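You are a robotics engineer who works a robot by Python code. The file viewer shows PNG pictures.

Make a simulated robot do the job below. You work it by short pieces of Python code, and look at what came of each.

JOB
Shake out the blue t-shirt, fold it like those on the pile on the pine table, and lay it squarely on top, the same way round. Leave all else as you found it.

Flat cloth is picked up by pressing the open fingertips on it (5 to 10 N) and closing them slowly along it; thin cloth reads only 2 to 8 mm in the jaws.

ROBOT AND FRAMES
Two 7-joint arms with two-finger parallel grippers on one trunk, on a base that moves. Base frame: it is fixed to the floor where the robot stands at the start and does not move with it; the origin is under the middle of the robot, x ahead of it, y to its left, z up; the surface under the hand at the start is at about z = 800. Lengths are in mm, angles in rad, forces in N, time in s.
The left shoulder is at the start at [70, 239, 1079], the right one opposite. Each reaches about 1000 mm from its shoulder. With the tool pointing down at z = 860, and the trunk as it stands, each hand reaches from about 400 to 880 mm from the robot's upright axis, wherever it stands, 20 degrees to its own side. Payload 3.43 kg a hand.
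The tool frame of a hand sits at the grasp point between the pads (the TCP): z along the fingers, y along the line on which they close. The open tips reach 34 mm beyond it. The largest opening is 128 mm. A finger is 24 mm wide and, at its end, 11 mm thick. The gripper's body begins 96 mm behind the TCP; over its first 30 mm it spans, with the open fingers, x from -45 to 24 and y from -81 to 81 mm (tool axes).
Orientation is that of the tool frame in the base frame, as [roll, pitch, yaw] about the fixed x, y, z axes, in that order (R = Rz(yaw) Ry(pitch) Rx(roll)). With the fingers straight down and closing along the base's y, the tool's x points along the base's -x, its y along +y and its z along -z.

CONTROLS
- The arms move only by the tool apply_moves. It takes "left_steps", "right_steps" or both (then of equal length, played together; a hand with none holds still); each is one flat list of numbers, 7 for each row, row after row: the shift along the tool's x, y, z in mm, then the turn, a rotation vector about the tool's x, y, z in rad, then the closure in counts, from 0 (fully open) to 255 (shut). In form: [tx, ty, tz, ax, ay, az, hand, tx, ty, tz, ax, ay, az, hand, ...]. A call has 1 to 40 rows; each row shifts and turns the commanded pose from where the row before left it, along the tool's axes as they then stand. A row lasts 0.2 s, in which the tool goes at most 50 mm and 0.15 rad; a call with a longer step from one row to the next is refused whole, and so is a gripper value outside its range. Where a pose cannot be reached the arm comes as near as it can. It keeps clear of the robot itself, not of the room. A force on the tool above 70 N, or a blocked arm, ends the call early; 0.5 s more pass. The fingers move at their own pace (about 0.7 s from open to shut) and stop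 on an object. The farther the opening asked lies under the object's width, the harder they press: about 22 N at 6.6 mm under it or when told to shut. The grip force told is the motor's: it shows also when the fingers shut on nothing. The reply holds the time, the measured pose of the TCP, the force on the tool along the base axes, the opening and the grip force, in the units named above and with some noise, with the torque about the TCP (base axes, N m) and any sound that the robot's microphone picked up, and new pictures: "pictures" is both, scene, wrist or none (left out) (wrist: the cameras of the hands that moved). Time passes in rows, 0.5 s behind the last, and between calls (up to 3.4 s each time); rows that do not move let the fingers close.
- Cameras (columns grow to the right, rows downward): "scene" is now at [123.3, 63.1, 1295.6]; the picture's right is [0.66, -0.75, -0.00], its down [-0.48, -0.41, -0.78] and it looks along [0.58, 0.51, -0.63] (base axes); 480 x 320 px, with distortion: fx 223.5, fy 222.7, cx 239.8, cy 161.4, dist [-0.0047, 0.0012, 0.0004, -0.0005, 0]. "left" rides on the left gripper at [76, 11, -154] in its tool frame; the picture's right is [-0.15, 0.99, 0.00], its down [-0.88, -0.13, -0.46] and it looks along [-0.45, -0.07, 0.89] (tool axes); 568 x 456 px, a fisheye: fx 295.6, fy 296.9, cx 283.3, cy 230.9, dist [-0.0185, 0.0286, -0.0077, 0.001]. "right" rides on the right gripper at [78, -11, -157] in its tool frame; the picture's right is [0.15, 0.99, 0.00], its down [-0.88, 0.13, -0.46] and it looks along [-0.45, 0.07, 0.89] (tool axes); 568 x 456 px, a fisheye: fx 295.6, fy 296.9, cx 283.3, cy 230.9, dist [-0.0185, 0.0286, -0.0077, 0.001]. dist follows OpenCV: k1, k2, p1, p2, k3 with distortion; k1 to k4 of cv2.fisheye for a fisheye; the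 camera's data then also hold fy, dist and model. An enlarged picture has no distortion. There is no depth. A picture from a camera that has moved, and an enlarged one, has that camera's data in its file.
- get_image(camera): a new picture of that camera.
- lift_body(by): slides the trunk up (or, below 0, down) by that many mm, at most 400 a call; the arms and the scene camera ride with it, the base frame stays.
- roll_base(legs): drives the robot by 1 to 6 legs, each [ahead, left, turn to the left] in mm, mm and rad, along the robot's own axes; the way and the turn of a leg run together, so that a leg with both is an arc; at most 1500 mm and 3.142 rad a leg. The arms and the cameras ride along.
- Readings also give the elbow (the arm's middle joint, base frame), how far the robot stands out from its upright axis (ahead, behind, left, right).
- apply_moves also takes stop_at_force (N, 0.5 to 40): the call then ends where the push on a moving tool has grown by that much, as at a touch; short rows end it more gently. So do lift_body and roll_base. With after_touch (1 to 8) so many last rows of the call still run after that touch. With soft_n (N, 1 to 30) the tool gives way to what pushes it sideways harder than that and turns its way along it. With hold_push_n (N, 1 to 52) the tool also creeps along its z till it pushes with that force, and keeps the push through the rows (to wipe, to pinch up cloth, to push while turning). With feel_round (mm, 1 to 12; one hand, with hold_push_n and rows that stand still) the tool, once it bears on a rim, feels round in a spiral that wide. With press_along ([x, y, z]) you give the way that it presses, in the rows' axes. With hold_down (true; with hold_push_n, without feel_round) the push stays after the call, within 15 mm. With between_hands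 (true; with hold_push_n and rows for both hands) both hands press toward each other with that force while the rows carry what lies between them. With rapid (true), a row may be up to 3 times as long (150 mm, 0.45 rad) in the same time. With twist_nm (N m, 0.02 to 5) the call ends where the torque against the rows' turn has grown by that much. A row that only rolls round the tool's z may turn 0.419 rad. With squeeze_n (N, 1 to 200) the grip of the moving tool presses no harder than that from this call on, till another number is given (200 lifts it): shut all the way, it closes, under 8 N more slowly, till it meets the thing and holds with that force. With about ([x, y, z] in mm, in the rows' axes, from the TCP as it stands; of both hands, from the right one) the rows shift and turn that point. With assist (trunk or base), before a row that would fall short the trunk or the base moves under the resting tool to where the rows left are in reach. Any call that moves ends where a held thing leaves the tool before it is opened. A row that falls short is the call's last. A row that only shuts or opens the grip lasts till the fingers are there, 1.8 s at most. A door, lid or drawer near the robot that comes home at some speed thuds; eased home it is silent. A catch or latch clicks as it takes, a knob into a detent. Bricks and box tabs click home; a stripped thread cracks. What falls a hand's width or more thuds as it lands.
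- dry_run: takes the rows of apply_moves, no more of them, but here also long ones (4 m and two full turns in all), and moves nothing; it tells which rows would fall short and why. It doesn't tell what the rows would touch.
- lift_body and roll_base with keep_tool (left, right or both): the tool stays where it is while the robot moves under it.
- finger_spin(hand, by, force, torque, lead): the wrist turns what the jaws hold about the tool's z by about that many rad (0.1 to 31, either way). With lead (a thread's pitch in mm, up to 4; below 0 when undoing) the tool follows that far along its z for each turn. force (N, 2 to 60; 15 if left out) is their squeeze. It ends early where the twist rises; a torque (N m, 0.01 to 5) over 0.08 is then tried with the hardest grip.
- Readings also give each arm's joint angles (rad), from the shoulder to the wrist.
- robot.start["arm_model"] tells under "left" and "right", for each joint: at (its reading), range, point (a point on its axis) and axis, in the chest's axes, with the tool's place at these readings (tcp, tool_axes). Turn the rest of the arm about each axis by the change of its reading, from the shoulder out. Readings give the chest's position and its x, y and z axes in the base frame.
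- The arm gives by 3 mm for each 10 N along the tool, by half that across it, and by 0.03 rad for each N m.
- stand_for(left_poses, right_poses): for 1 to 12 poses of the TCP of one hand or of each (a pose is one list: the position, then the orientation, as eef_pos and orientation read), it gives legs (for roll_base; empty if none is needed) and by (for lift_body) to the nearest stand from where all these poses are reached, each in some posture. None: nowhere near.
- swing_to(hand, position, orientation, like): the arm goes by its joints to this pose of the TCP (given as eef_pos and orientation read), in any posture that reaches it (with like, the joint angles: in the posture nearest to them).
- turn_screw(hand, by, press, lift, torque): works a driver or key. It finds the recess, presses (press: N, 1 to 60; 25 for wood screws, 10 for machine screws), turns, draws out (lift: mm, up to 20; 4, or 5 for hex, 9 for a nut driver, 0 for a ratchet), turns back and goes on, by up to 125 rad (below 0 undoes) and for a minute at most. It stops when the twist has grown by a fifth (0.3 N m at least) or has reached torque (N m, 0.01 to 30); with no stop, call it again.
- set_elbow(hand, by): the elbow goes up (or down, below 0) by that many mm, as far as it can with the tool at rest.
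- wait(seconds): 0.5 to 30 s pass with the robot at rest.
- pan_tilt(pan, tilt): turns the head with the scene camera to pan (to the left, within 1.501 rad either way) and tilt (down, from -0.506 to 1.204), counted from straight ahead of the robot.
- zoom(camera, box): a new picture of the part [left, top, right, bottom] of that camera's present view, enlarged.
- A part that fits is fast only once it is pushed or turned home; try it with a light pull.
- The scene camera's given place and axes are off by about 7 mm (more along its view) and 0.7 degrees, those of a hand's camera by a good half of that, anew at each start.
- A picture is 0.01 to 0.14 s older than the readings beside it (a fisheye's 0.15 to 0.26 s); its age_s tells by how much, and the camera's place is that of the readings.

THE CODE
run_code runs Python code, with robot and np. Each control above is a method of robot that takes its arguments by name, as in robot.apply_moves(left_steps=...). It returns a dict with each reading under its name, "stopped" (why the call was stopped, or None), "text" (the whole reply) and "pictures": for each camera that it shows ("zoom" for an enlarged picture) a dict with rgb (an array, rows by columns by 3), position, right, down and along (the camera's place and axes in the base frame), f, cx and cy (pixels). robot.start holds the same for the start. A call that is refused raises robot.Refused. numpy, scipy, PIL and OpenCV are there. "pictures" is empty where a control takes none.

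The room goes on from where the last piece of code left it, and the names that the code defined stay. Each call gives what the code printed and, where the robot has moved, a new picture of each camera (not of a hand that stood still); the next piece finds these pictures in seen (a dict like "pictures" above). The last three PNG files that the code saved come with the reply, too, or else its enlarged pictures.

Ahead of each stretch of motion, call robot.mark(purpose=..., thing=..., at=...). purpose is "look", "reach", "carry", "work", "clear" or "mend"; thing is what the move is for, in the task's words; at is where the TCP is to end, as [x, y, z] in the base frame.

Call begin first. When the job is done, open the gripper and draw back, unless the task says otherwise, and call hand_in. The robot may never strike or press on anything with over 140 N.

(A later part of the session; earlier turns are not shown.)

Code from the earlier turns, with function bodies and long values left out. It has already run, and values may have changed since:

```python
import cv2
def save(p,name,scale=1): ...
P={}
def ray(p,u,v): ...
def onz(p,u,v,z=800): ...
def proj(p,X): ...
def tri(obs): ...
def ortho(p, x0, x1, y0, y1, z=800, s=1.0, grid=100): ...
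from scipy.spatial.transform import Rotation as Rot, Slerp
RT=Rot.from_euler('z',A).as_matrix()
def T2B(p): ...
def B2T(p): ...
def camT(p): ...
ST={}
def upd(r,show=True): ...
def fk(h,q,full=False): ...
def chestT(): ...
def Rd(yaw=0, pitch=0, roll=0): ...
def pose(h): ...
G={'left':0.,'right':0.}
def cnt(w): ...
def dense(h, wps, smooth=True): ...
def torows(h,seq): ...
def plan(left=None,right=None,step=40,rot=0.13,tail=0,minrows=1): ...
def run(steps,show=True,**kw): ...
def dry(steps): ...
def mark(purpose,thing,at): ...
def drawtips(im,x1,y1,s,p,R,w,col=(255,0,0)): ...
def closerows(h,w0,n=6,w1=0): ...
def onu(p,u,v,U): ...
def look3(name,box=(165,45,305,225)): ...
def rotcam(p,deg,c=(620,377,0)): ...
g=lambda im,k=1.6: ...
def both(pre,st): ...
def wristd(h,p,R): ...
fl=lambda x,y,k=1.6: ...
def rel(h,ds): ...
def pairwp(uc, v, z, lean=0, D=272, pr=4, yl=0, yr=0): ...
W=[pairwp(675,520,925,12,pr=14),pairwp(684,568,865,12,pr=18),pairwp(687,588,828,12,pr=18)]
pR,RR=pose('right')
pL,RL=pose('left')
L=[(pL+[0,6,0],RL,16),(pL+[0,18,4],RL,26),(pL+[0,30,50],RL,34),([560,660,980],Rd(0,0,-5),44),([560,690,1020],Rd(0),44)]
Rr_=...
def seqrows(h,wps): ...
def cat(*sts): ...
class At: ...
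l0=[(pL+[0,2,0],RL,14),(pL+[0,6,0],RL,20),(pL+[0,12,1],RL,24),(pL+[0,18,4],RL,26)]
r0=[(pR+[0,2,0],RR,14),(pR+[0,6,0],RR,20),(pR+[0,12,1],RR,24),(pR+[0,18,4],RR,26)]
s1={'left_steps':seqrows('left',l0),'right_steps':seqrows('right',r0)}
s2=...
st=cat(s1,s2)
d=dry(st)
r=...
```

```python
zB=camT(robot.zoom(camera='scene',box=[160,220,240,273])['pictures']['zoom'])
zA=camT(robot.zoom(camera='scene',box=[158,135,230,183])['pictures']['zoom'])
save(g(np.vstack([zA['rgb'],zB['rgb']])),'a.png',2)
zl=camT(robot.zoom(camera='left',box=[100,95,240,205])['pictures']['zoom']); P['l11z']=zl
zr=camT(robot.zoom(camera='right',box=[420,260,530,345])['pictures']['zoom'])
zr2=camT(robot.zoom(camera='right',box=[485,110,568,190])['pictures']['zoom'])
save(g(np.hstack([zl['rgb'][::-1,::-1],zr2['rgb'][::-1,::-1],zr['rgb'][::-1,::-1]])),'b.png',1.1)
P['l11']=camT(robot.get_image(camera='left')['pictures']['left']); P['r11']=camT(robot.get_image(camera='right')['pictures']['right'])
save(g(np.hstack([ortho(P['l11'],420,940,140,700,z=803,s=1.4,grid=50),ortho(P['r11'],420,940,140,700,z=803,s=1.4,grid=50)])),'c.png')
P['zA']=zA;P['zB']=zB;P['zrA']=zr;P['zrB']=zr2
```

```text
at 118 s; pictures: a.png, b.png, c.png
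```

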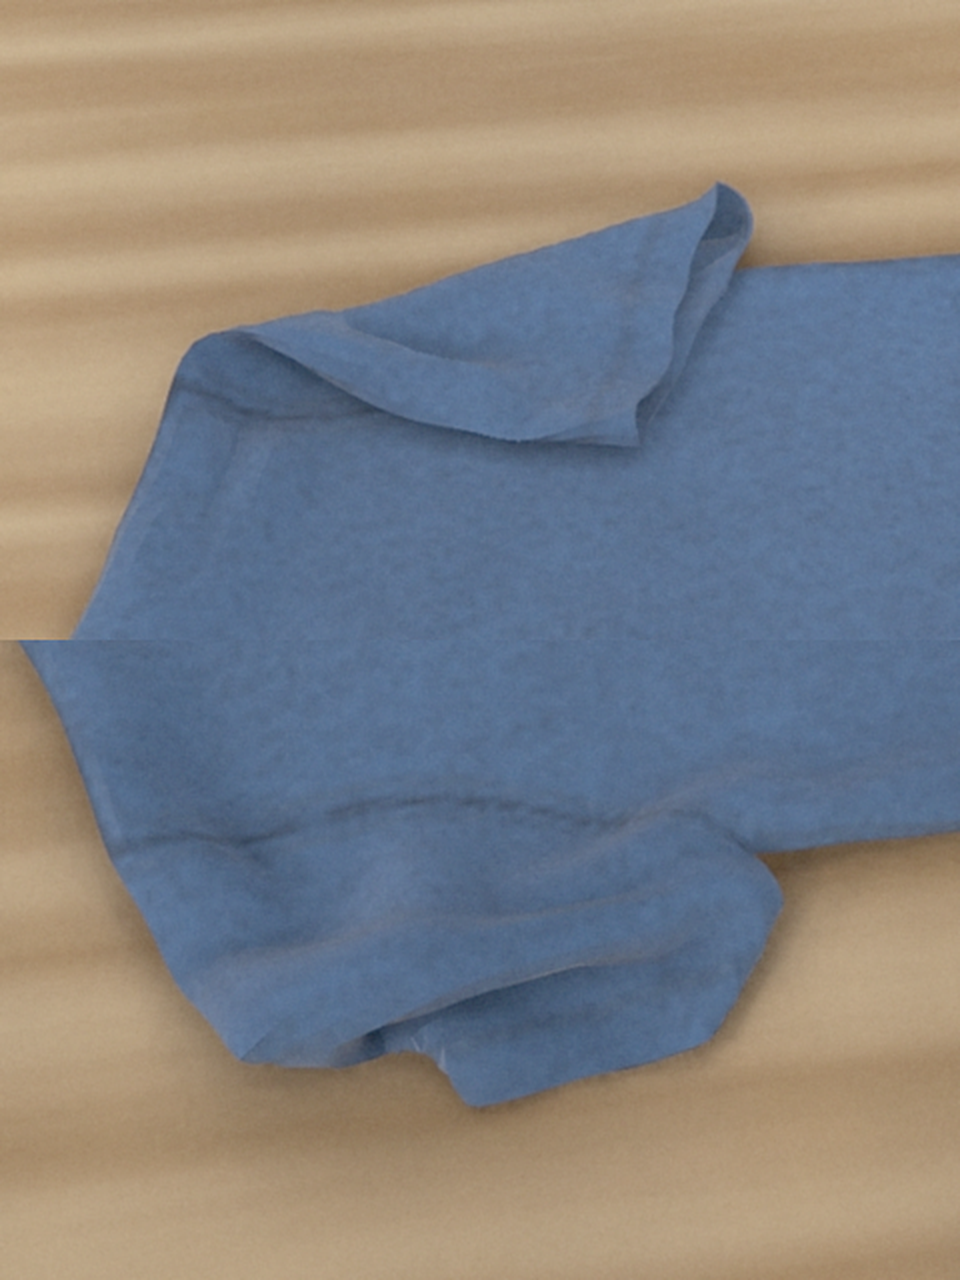

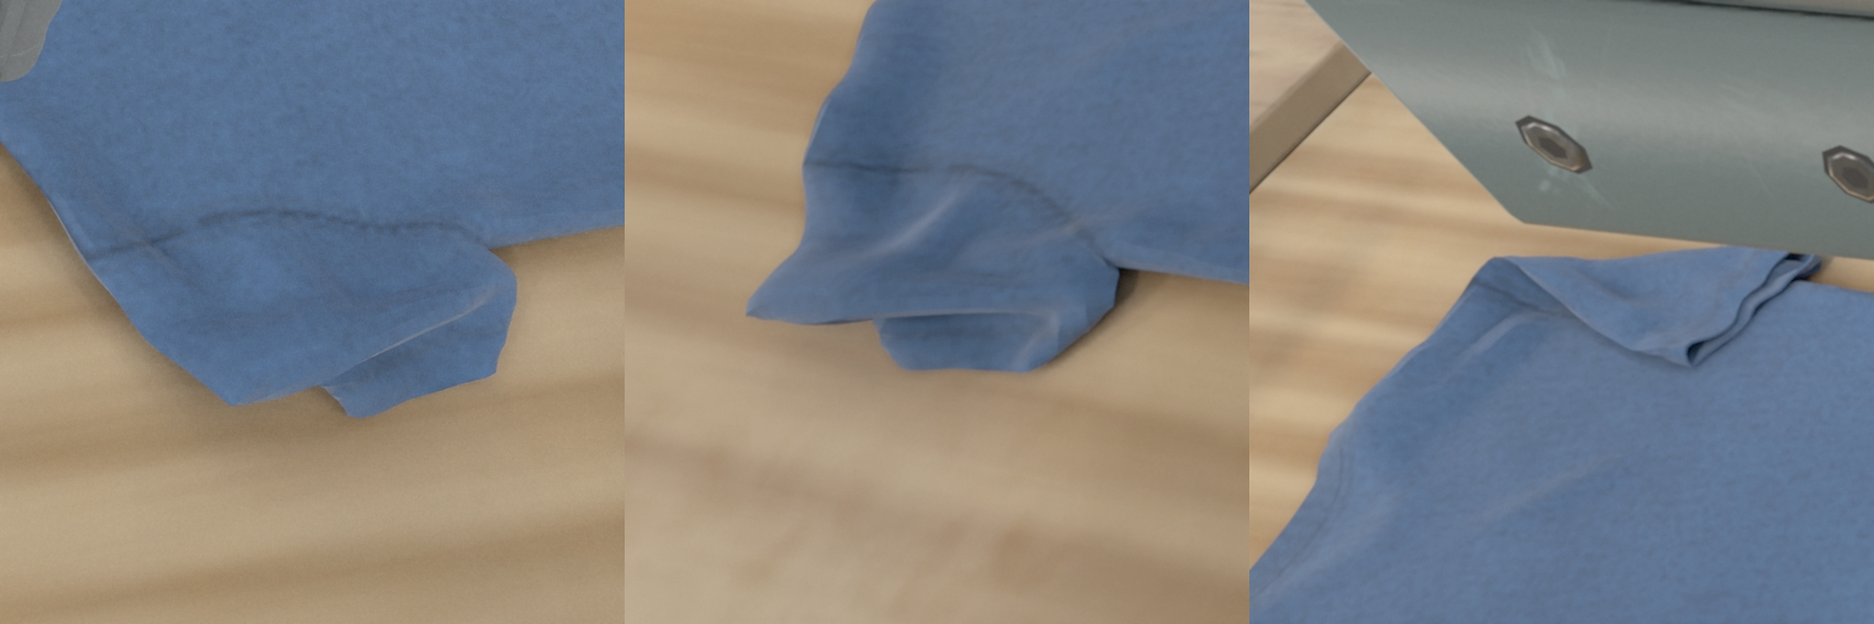

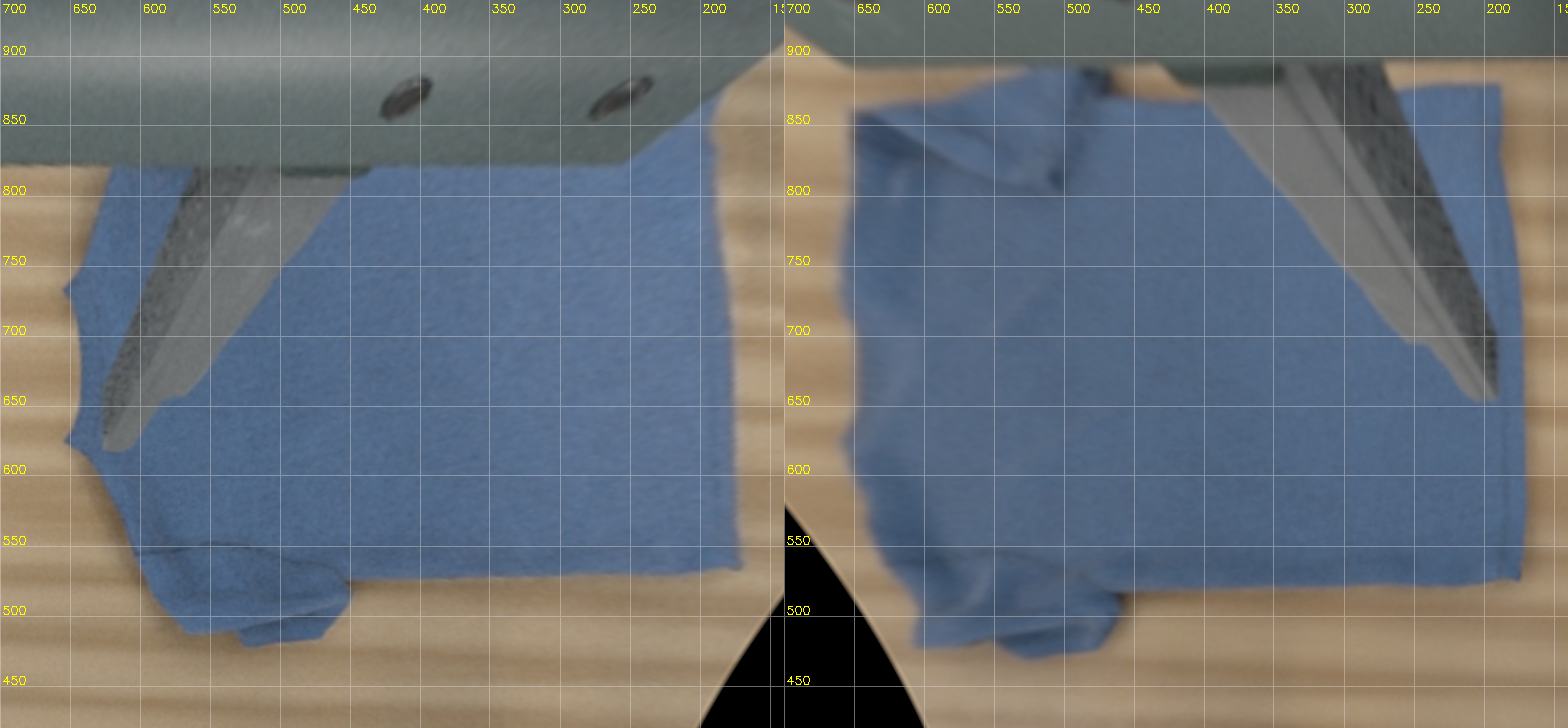

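```python
fl2=lambda x,y,o:(567-(x-o)/1.1,567-y/1.1)
print('cuff A corner',tri([(P['zA'],637/2,445/2),(P['zrA'],*fl2(1693,366,1249))]))
print('cuff A ridge',tri([(P['zA'],718/2,183/2),(P['zrA'],*fl2(1800,246,1249))]))
print('cuff B bend',tri([(P['zB'],473/2,(1105-640)/2),(P['zrB'],*fl2(903,370,624)),(P['l11z'],*fl2(357,417,0))]))
print('cuff B under',tri([(P['zB'],712/2,(1042-640)/2),(P['zrB'],*fl2(1030,372,624)),(P['l11z'],*fl2(496,372,0))]))
print('B tip',tri([(P['zB'],242/2,(1060-640)/2),(P['zrB'],*fl2(747,315,624)),(P['l11z'],*fl2(233,405,0))]))
print('B shoulder',tri([(P['zB'],112/2,(855-640)/2),(P['zrB'],*fl2(803,163,624)),(P['l11z'],*fl2(90,260,0))]))
st=plan(left=[([720,570,970],Rd(-55),40),([815,512,895],Rd(-90),38)],right=[([760,175,970],Rd(55),34),([862,202,880],Rd(90),28)],step=40)
d=dry(st)
if 'every row is in reach' in d['text']:
    mark('reach','blue t-shirt',[815,512,895])
    r=run(st,pictures='both')
    P['l12']=camT(robot.zoom(camera='left',box=[150,60,410,320])['pictures']['zoom']); P['r12']=camT(robot.zoom(camera='right',box=[160,60,420,320])['pictures']['zoom'])
    save(g(np.hstack([P['l12']['rgb'],P['r12']['rgb']])),'a.png',1.4)
    save(np.hstack([drawtips(g(ortho(P['l12'],740,920,440,640,z=810,s=4,grid=20)),920,640,4,np.array([815,512,840]),Rd(-90),38),
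                    drawtips(g(ortho(P['r12'],780,960,120,300,z=803,s=4,grid=20)),960,300,4,np.array([862,202,840]),Rd(90),28)]),'b.png')
```

```text
cuff A corner (array([800.83273579, 498.7578242 , 807.88506084]), [array([0.3, 1. ]), array([0.1, 0.9])])
cuff A ridge (array([884.43222858, 468.40962428, 822.93474099]), [array([1.3, 7.4]), array([1.1, 7.9])])
cuff B bend (array([472.53688406, 528.29576631, 804.62583914]), [array([ 8.2, -5.1]), array([-1.8, 10.8]), array([  1.5, -18. ])])
cuff B under (array([479.06456449, 474.66143961, 806.24307339]), [array([ 3.8, -6.8]), array([-3.8,  8.6]), array([ -1.5, -17.3])])
B tip (array([482.66300057, 577.08005225, 825.92807874]), [array([ 7.5, -6.9]), array([-1.9,  7.5]), array([  2.9, -17.5])])
B shoulder (array([537.7767502 , 609.92797965, 819.92149986]), [array([ 8.3, -3.9]), array([2.8, 4.5]), array([  5.3, -10. ])])
rows [13, 13] DRY: every row is in reach
t 122.6 stopped None
left T [815.8 512.1 895.1] z [-0. -0. -1.] y [ 1.  0. -0.] F [ 0.2 -0.   0.1] w 37.6 g 0.1 elb [ 580.  755. 1194.]
right T [861.8 200.2 880.2] z [-0.  0. -1.] y [-1.    0.01  0.  ] F [-0.  -0.7  0.6] w 27.5 g 0.1 elb [ 550.   72. 1182.]
base T [ 84. 473.] 0.003 chest z 1224.0 out [840.0, 300.0, 360.0, 470.0]
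  > left joints allow a turn about the tool's z of: [2.269, -3.665]
  > right joints allow a turn about the tool's z of: [4.014, -1.92]
at 123 s; pictures: scene, right, left, a.png, b.png
```

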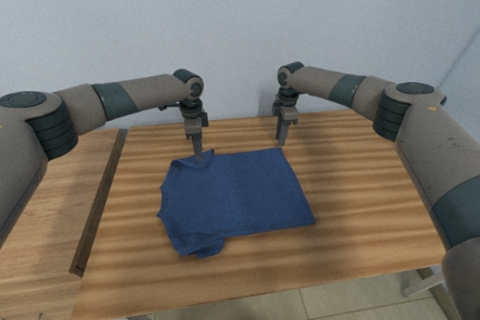

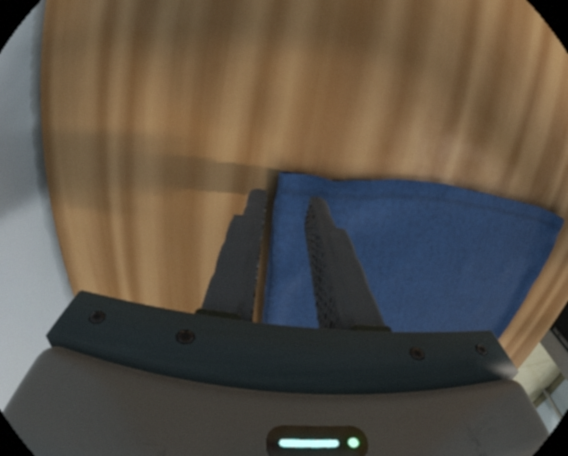

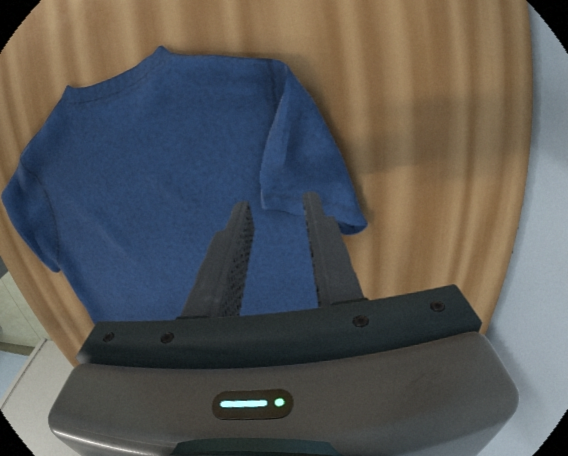

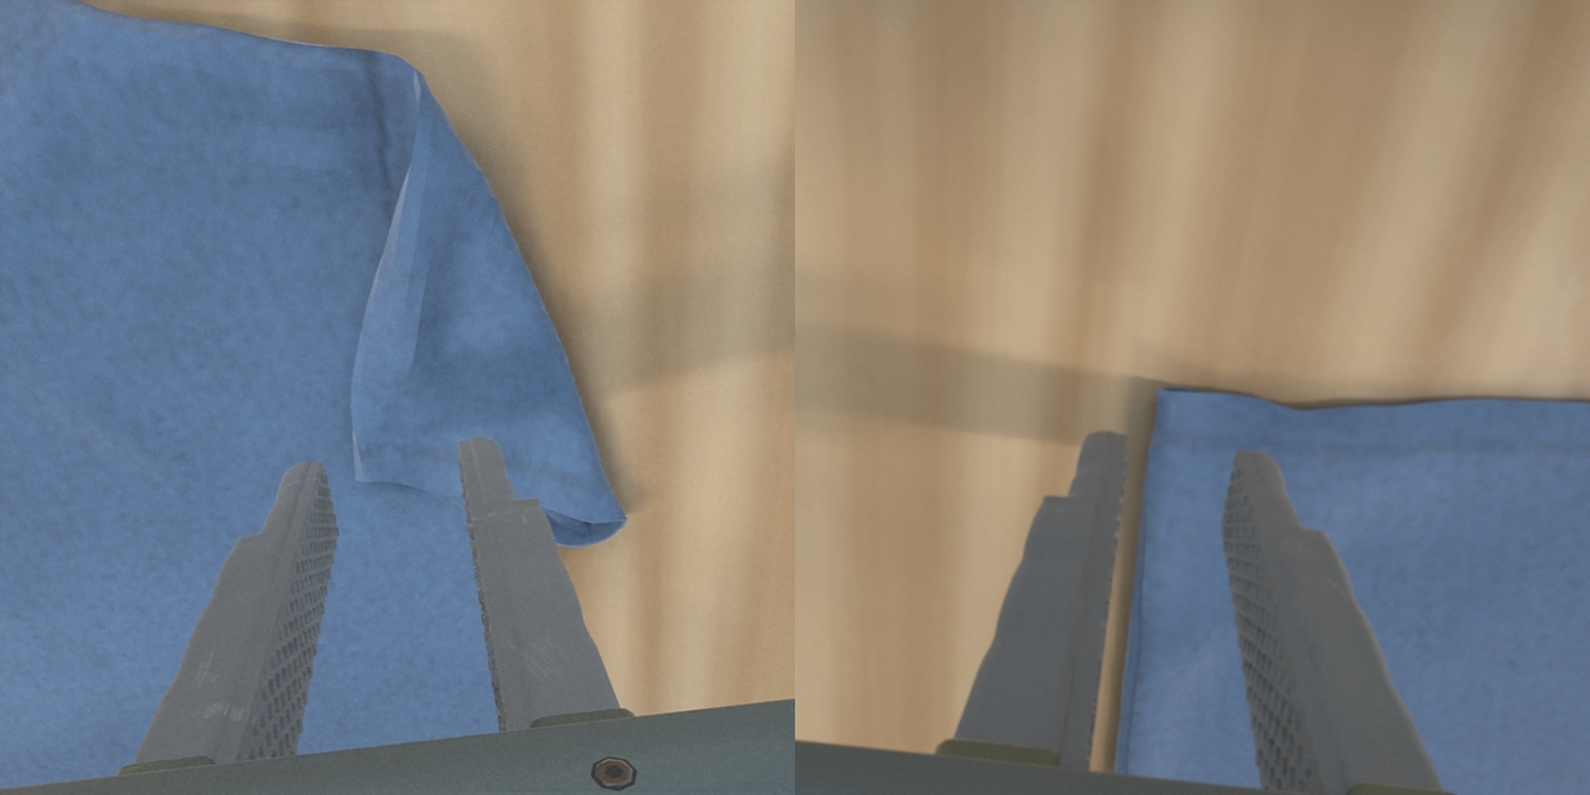

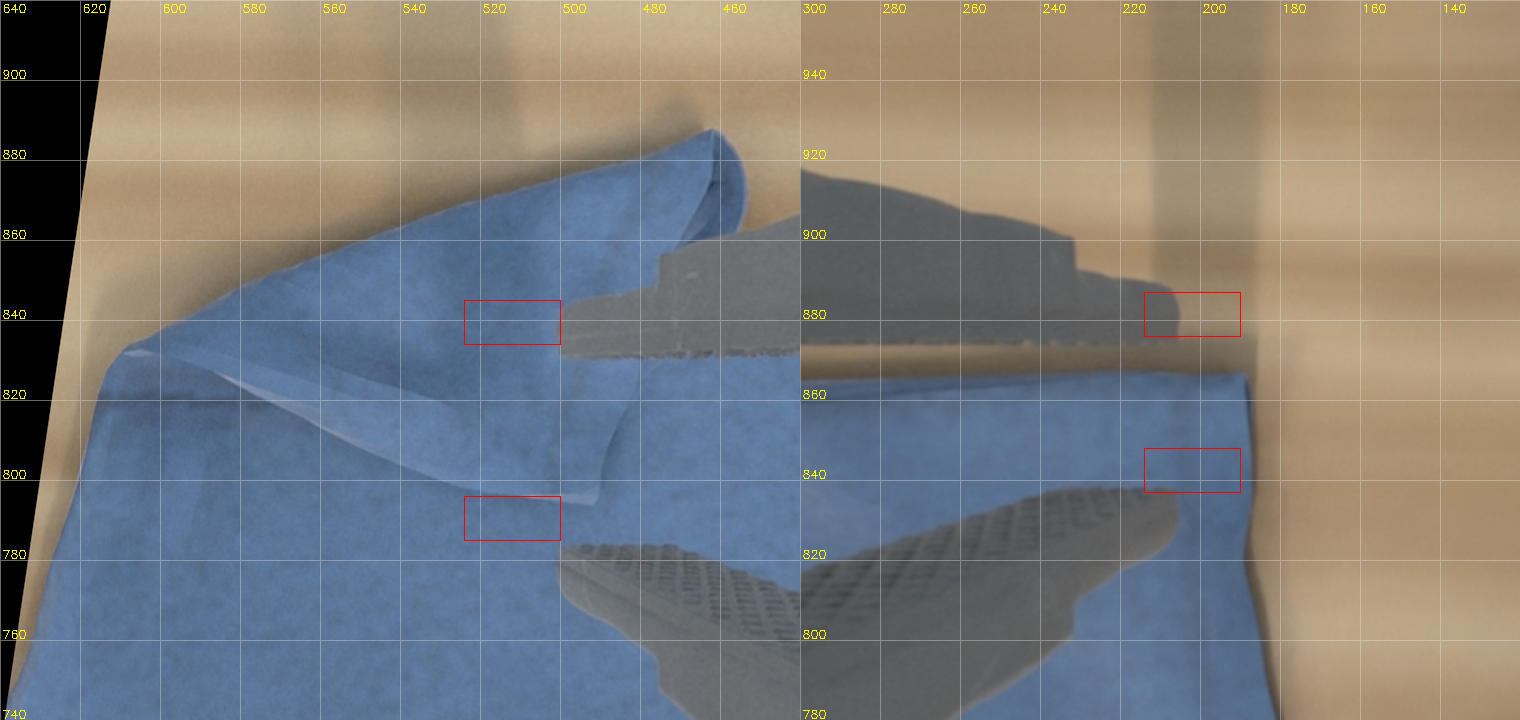

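```python
def tipmarks(p,h,k,im=None):
    P_,R=pose(h); w=ST[h+'_grip_width']; im=cv2.resize(g(p['rgb']),None,fx=k,fy=k,interpolation=cv2.INTER_CUBIC) if im is None else im
    for sg in (-1,1):
        q=[P_+R[:,2]*34+R[:,0]*a+R[:,1]*sg*(w/2+b) for a,b in ((-12,0),(12,0),(12,11),(-12,11))]
        uv=(proj(p,np.array(q))+.5)*k-.5
        cv2.polylines(im,[uv.round().astype(np.int32)],True,(255,0,0),1)
    return im
a=camT(robot.zoom(camera='left',box=[225,165,335,275])['pictures']['zoom']); b=camT(robot.zoom(camera='right',box=[230,160,340,270])['pictures']['zoom'])
save(np.hstack([tipmarks(a,'left',1.3),tipmarks(b,'right',1.3)]),'a.png')
c=camT(robot.zoom(camera='scene',box=[175,125,235,165])['pictures']['zoom']); d_=camT(robot.zoom(camera='scene',box=[250,120,310,160])['pictures']['zoom'])
save(np.hstack([tipmarks(c,'left',1.6),tipmarks(d_,'right',1.6)]),'b.png')
P['c12']=c;P['d12']=d_
```

```text
at 123 s; pictures: a.png, b.png
```

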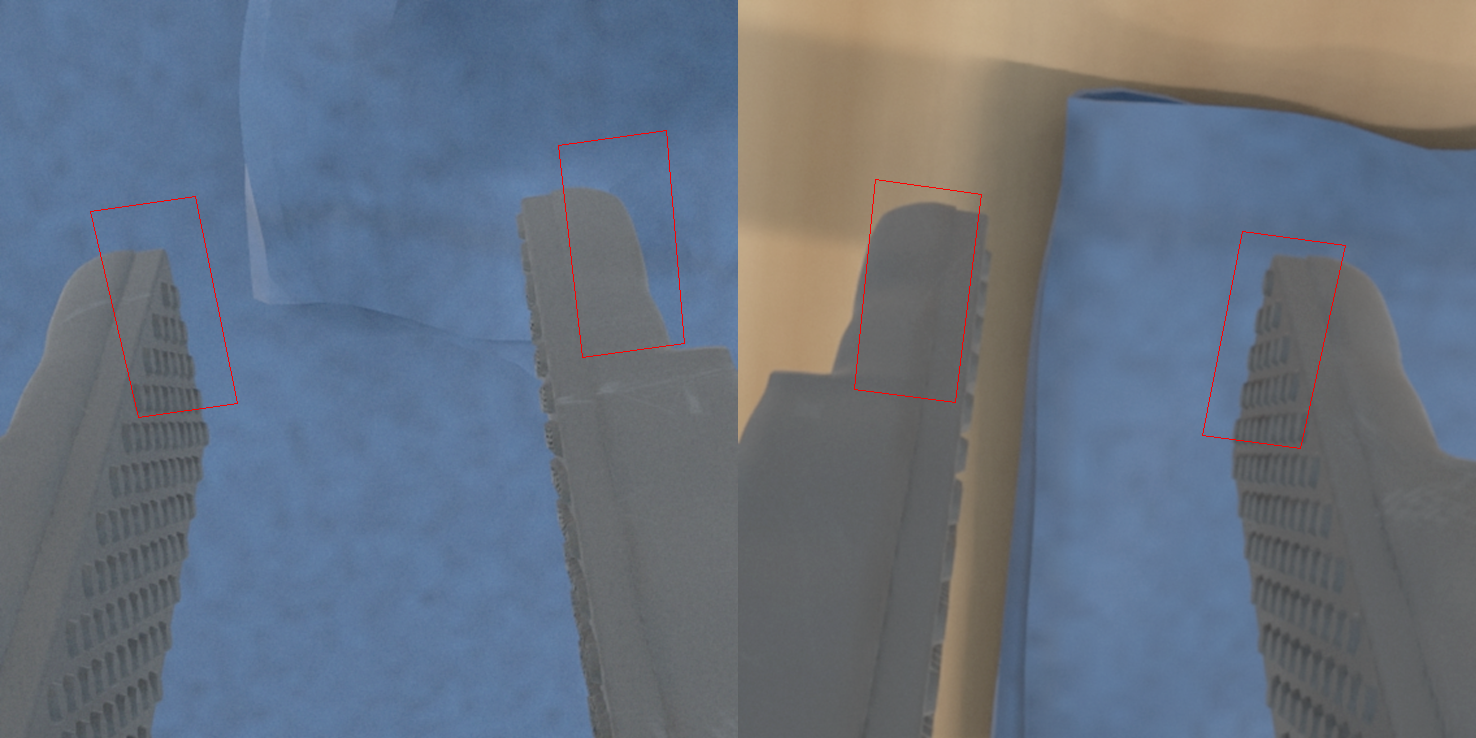

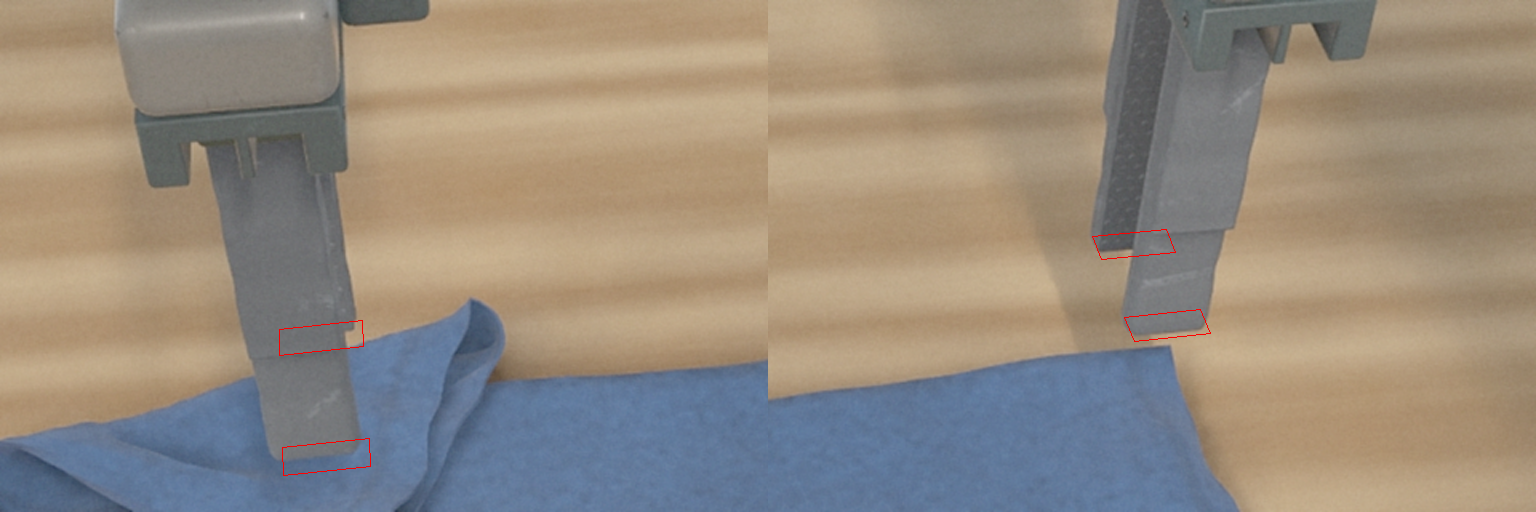

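```python
OFF={'left':(3.4,-5.0),'right':(-1.8,-2.3),'scene':(2.0,3.0)}
def corr(q,name):
    q=dict(q); a,b=OFF[name]; q['position']=q['position']+a*q['right']+b*q['down']; return q
def Z(name,box): return corr(camT(robot.zoom(camera=name,box=[int(x) for x in box])['pictures']['zoom']),name)
def I(name): return corr(camT(robot.get_image(camera=name)['pictures'][name]),name)
print(tri([(corr(P['l12'],'left'),357/1.4,481/1.4),(corr(P['zA'],'scene'),637/2,445/2)]))
print(tri([(corr(P['r12'],'right'),(1158-795)/1.4,390/1.4),(corr(P['d12'],'scene'),(1172-768)/1.6,347/1.6)]))
mark('reach','blue t-shirt',[810,508,842])
st=plan(left=[([810,508,856],Rd(-90),35),([810,508,846],Rd(-90),35)],right=[([853,201,852],Rd(90),30),([853,201,842],Rd(90),30)],step=14)
r=run(st,False)
st=plan(left=[([810,508,839],Rd(-90),35)],right=[([853,201,835],Rd(90),30)],step=1.5)
r=run(st,stop_at_force=3,pictures='wrist')
a=Z('left',[215,140,345,270]); b=Z('right',[220,140,350,270]); save(g(np.hstack([a['rgb'],b['rgb']])),'a.png',1.3)
```

```text
(array([797.81328834, 496.03305178, 808.10858155]), [array([-1.3, -2.1]), array([ 1.8, -1.2])])
(array([868.30442388, 184.79650553, 808.11611148]), [array([ 1.3, -1.6]), array([-1.7, -1. ])])
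t 126.0 stopped stopped in row 5 (right hand): the force on the tool changed by as much as was asked; the commanded pose now lies on the row's line, as far along as the tool got
left T [810.4 507.4 840. ] z [-0. -0. -1.] y [ 1.  0. -0.] F [-0.4 -0.4  0.4] w 34.6 g 0.0 elb [ 577.  744. 1163.]
right T [852.5 201.  836.7] z [-0. -0. -1.] y [-1.    0.01  0.  ] F [ 0.5 -0.7  2.1] w 30.6 g 0.0 elb [ 546.   73. 1158.]
base T [ 84. 473.] 0.003 chest z 1225.3 out [840.0, 300.0, 350.0, 480.0]
  > left joints allow a turn about the tool's z of: [2.269, -3.665]
  > right joints allow a turn about the tool's z of: [4.014, -1.92]
  > stopped in row 5 (right hand): the force on the tool changed by as much as was asked; the commanded pose now lies on the row's line, as far along as the tool got
at 126 s; pictures: scene, right, left, a.png
```

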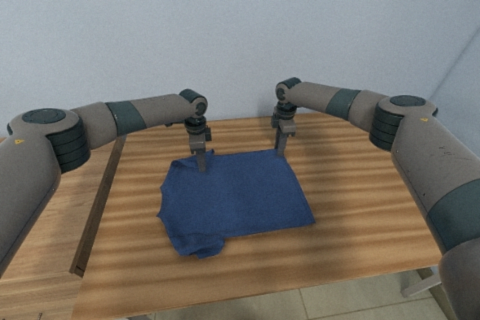

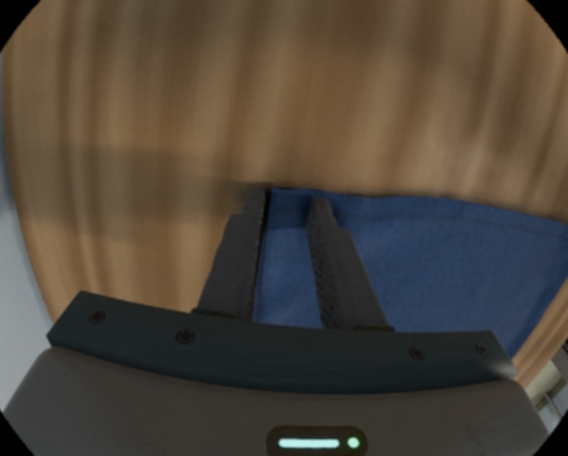

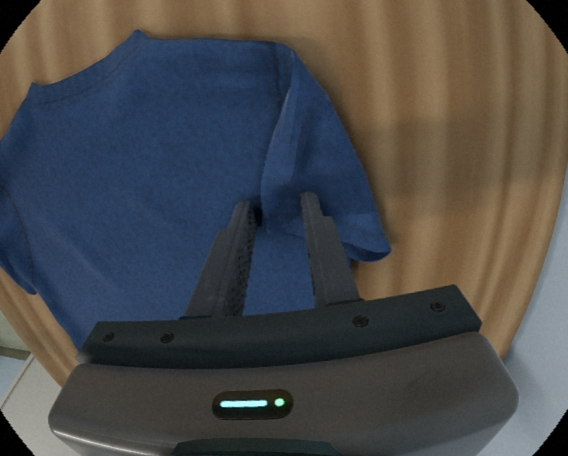

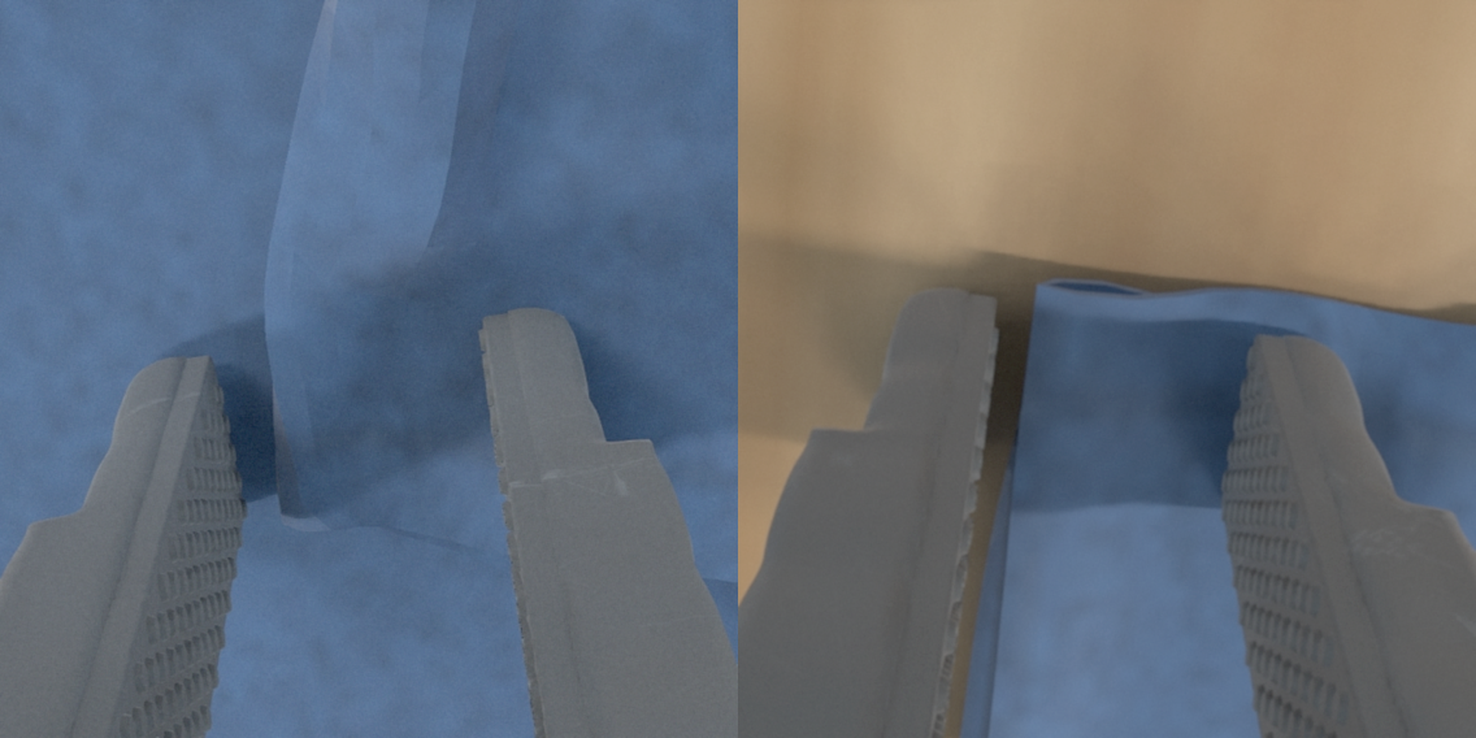

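```python
def pinchrows(h,w0,shift,n=6,hold=2):
    p,R=pose(h); d=R.T@np.array(shift,float)/n
    return [float(x) for i in range(n) for x in list(d)+[0,0,0,cnt(w0*(1-(i+1)/n))]]+[0,0,0,0,0,0,255.]*hold
mark('reach','blue t-shirt',[843,201,836])
r=run({'right_steps':pinchrows('right',30,[-10,0,0],5,1)},hold_push_n=5)
mark('reach','blue t-shirt',[818,507,840])
r=run({'left_steps':pinchrows('left',35,[8,0,0],6,2)},pictures='wrist')
a=Z('left',[215,140,345,270]); b=Z('right',[220,140,350,270]); save(g(np.hstack([a['rgb'],b['rgb']])),'a.png',1.3)
```

```text
t 127.6 stopped None
left T [810.5 507.5 840.1] z [-0. -0. -1.] y [ 1.  0. -0.] F [-0.2 -0.7  0.3] w 34.6 g 0.1 elb [ 577.  744. 1163.]
right T [843.6 200.8 836.5] z [-0. -0. -1.] y [-1.    0.01  0.  ] F [ 1.7 -1.2  4.7] w 4.2 g 6.1 elb [ 542.   63. 1158.]
base T [ 84. 473.] 0.003 chest z 1225.3 out [830.0, 300.0, 350.0, 490.0]
  > right joints allow a turn about the tool's z of: [4.014, -1.92]
t 129.3 stopped None
left T [817.9 507.1 840.8] z [-0.  0. -1.] y [ 1.  0. -0.] F [-1.2 -0.1  0.4] w 3.0 g 21.2 elb [ 577.  736. 1162.]
right T [843.4 200.9 836.5] z [-0. -0. -1.] y [-1.    0.01  0.  ] F [ 1.4 -0.9  4.5] w 4.2 g 4.9 elb [ 542.   63. 1158.]
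base T [ 84. 473.] 0.003 chest z 1225.3 out [830.0, 300.0, 340.0, 490.0]
  > left joints allow a turn about the tool's z of: [2.269, -3.665]
at 129 s; pictures: scene, right, left, a.png
```

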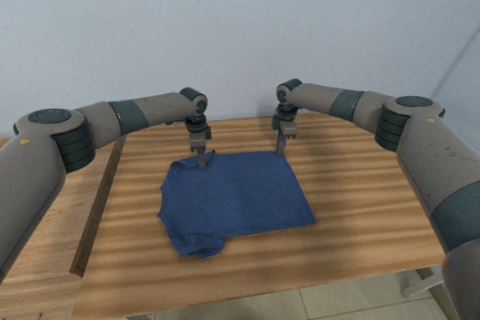

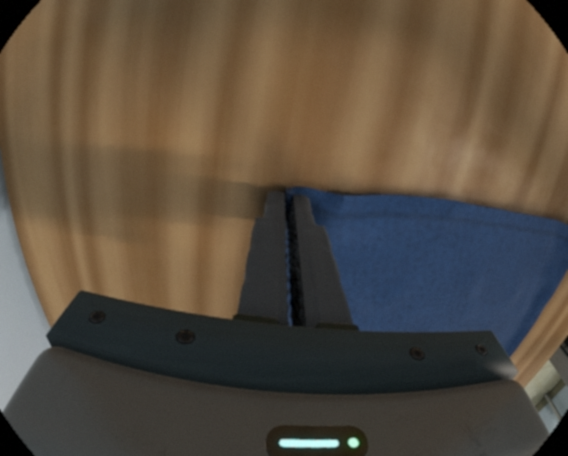

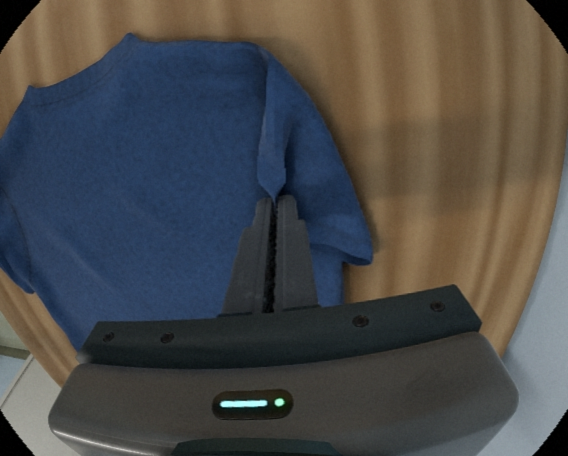

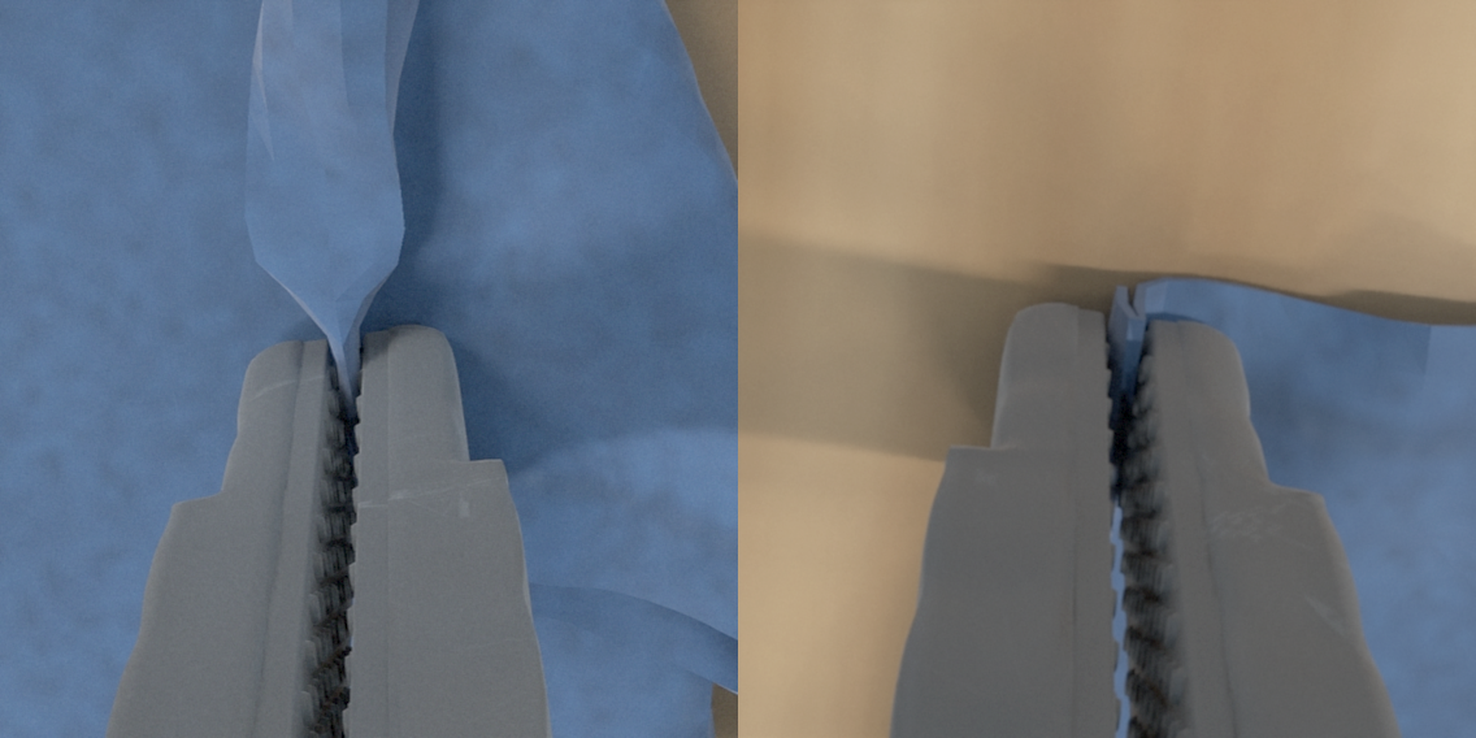

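```python
def Rt(yaw0,tilt=0,turn=0):
    # tool down at yaw0, fingers tilted toward +u by tilt, then all turned about the vertical
    return Rot.from_euler('z',turn,degrees=True).as_matrix()@Rot.from_euler('y',-tilt,degrees=True).as_matrix()@Rd(yaw0)
def tipwp(t,R,w=0): return (np.array(t,float)-34*R[:,2],R,w)
def tip(h): p,R=pose(h); return p+34*R[:,2]
L=[tipwp((814,514,858),Rt(-90,0,-6)),tipwp((787,523,903),Rt(-90,6,-16)),tipwp((737,529,895),Rt(-90,16,-26)),tipwp((692,531,860),Rt(-90,25,-32)),tipwp((664,531,819),Rt(-90,30,-34))]
Rr_=[tipwp((838,201,818),Rt(90,0)),tipwp((816,200,837),Rt(90,6)),tipwp((791,199,843),Rt(90,16)),tipwp((769,198,832),Rt(90,25)),tipwp((754,198,815),Rt(90,30))]
st=plan(left=L,right=Rr_,step=20,rot=0.1)
d=dry(st)
def view(name,u0=430,u1=930,v0=130,v1=700,z=806,s=1.7,pad=0):
    p=I('scene'); c=proj(p,[[u1,v1,z],[u1,v0,z],[u0,v1,z],[u0,v0,z]])
    q=Z('scene',[max(0,c[:,0].min()),max(0,c[:,1].min()),min(480,c[:,0].max()),min(320,c[:,1].max())]); P[name]=q
    return g(ortho(q,u0,u1,v0,v1,z=z,s=s,grid=50))
def line(im,u1,v1,s,a,b,col=(255,0,0)):
    cv2.line(im,(int((v1-a[1])*s),int((u1-a[0])*s)),(int((v1-b[1])*s),int((u1-b[0])*s)),col,1); return im
cl=lambda v:696-(v-180)*13/475
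if 'every row is in reach' in d['text']:
    mark('work','blue t-shirt',L[-1][0])
    r=run(st,pictures='both')
    im=view('f1'); 
    for o in (-95,0,95): line(im,930,700,1.7,(cl(150)+o,150),(cl(680)+o,680))
    save(im,'a.png'); save(g(P['f1']['rgb']),'b.png',2)
```

```text
rows [14, 14] DRY: every row is in reach
t 132.9 stopped None
left T [648.9 541.1 847.1] z [ 0.42 -0.28 -0.86] y [ 0.71 -0.49  0.5 ] F [ 0.5 -0.5  1.4] w 3.0 g 22.2 elb [ 511.  933. 1143.]
right T [735.9 197.7 842.3] z [ 0.5   0.01 -0.87] y [-0.87  0.   -0.5 ] F [0.8 0.7 0.5] w 3.7 g 4.6 elb [ 442.  -76. 1152.]
base T [ 84. 473.] 0.003 chest z 1225.9 out [680.0, 300.0, 540.0, 620.0]
  > left joints allow a turn about the tool's z of: [3.316, -4.887]
  > right joints allow a turn about the tool's z of: [4.887, -3.142]
at 133 s; pictures: scene, right, left, a.png, b.png
```

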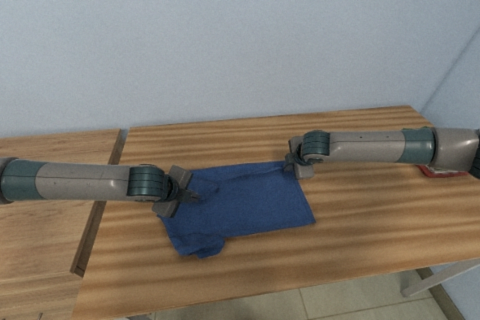

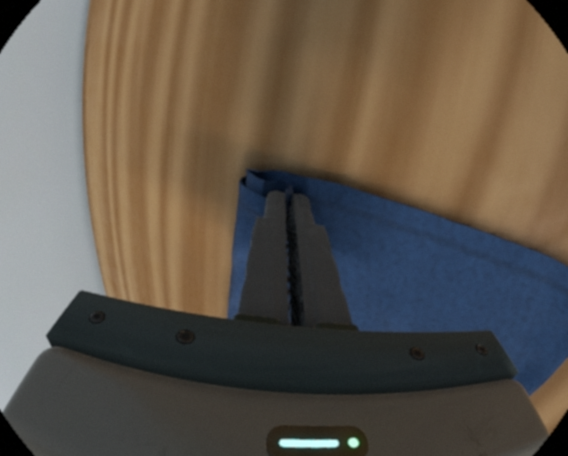

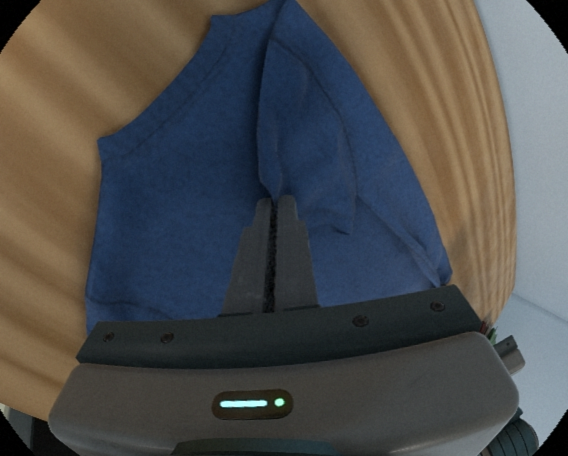

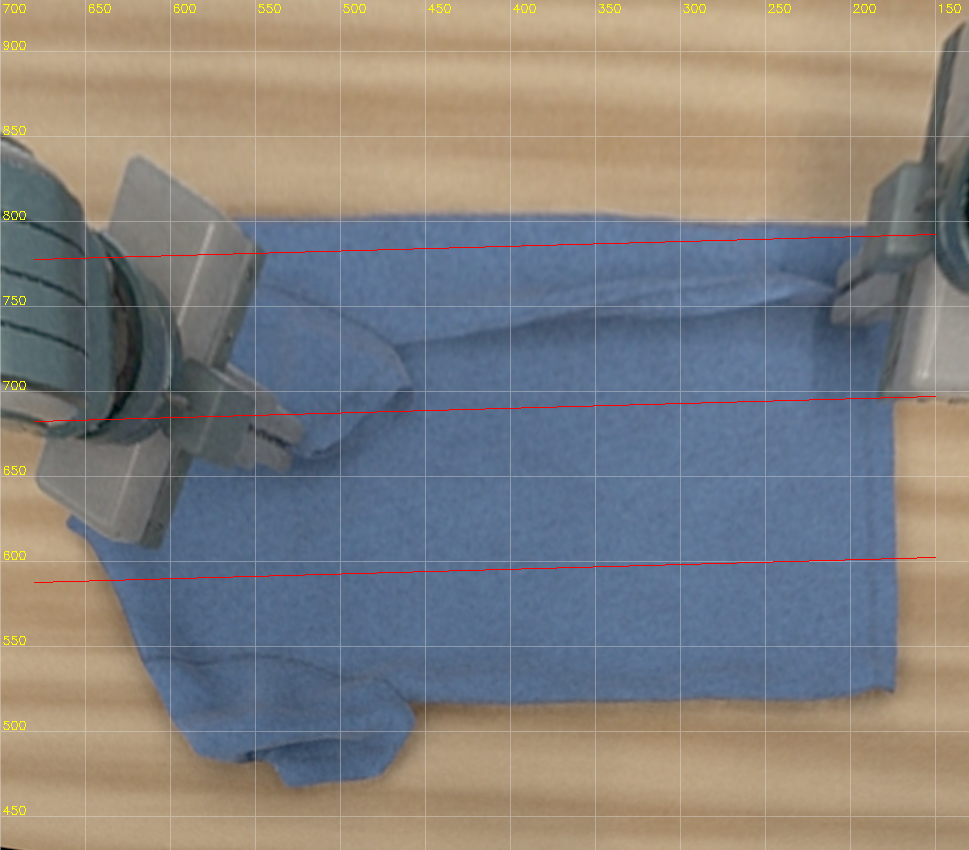

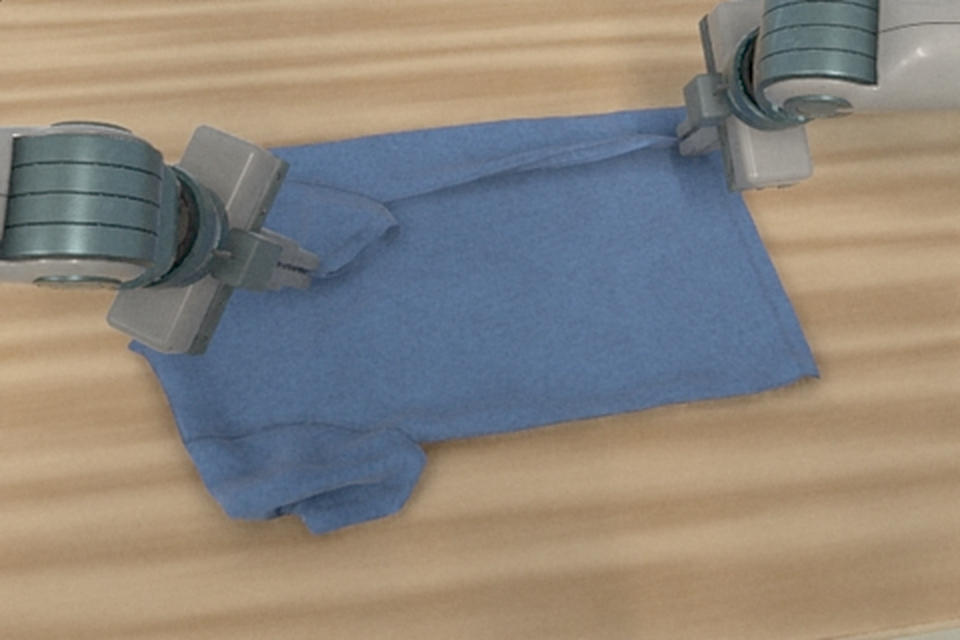

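```python
P['l13']=I('left'); P['r13']=I('right')
ims=[]
for k in ('l13','r13'):
    im=g(ortho(P[k],600,850,150,700,z=808,s=2.6,grid=50))
    for o in (-95,0,95): line(im,850,700,2.6,(cl(150)+o,150),(cl(680)+o,680))
    ims.append(im)
save(np.vstack(ims),'a.png')
b=Z('right',[200,130,380,310]); a=Z('left',[190,0,460,270]); save(g(np.hstack([a['rgb'],b['rgb']])),'b.png',1.3)
```

```text
at 133 s; pictures: a.png, b.png
```

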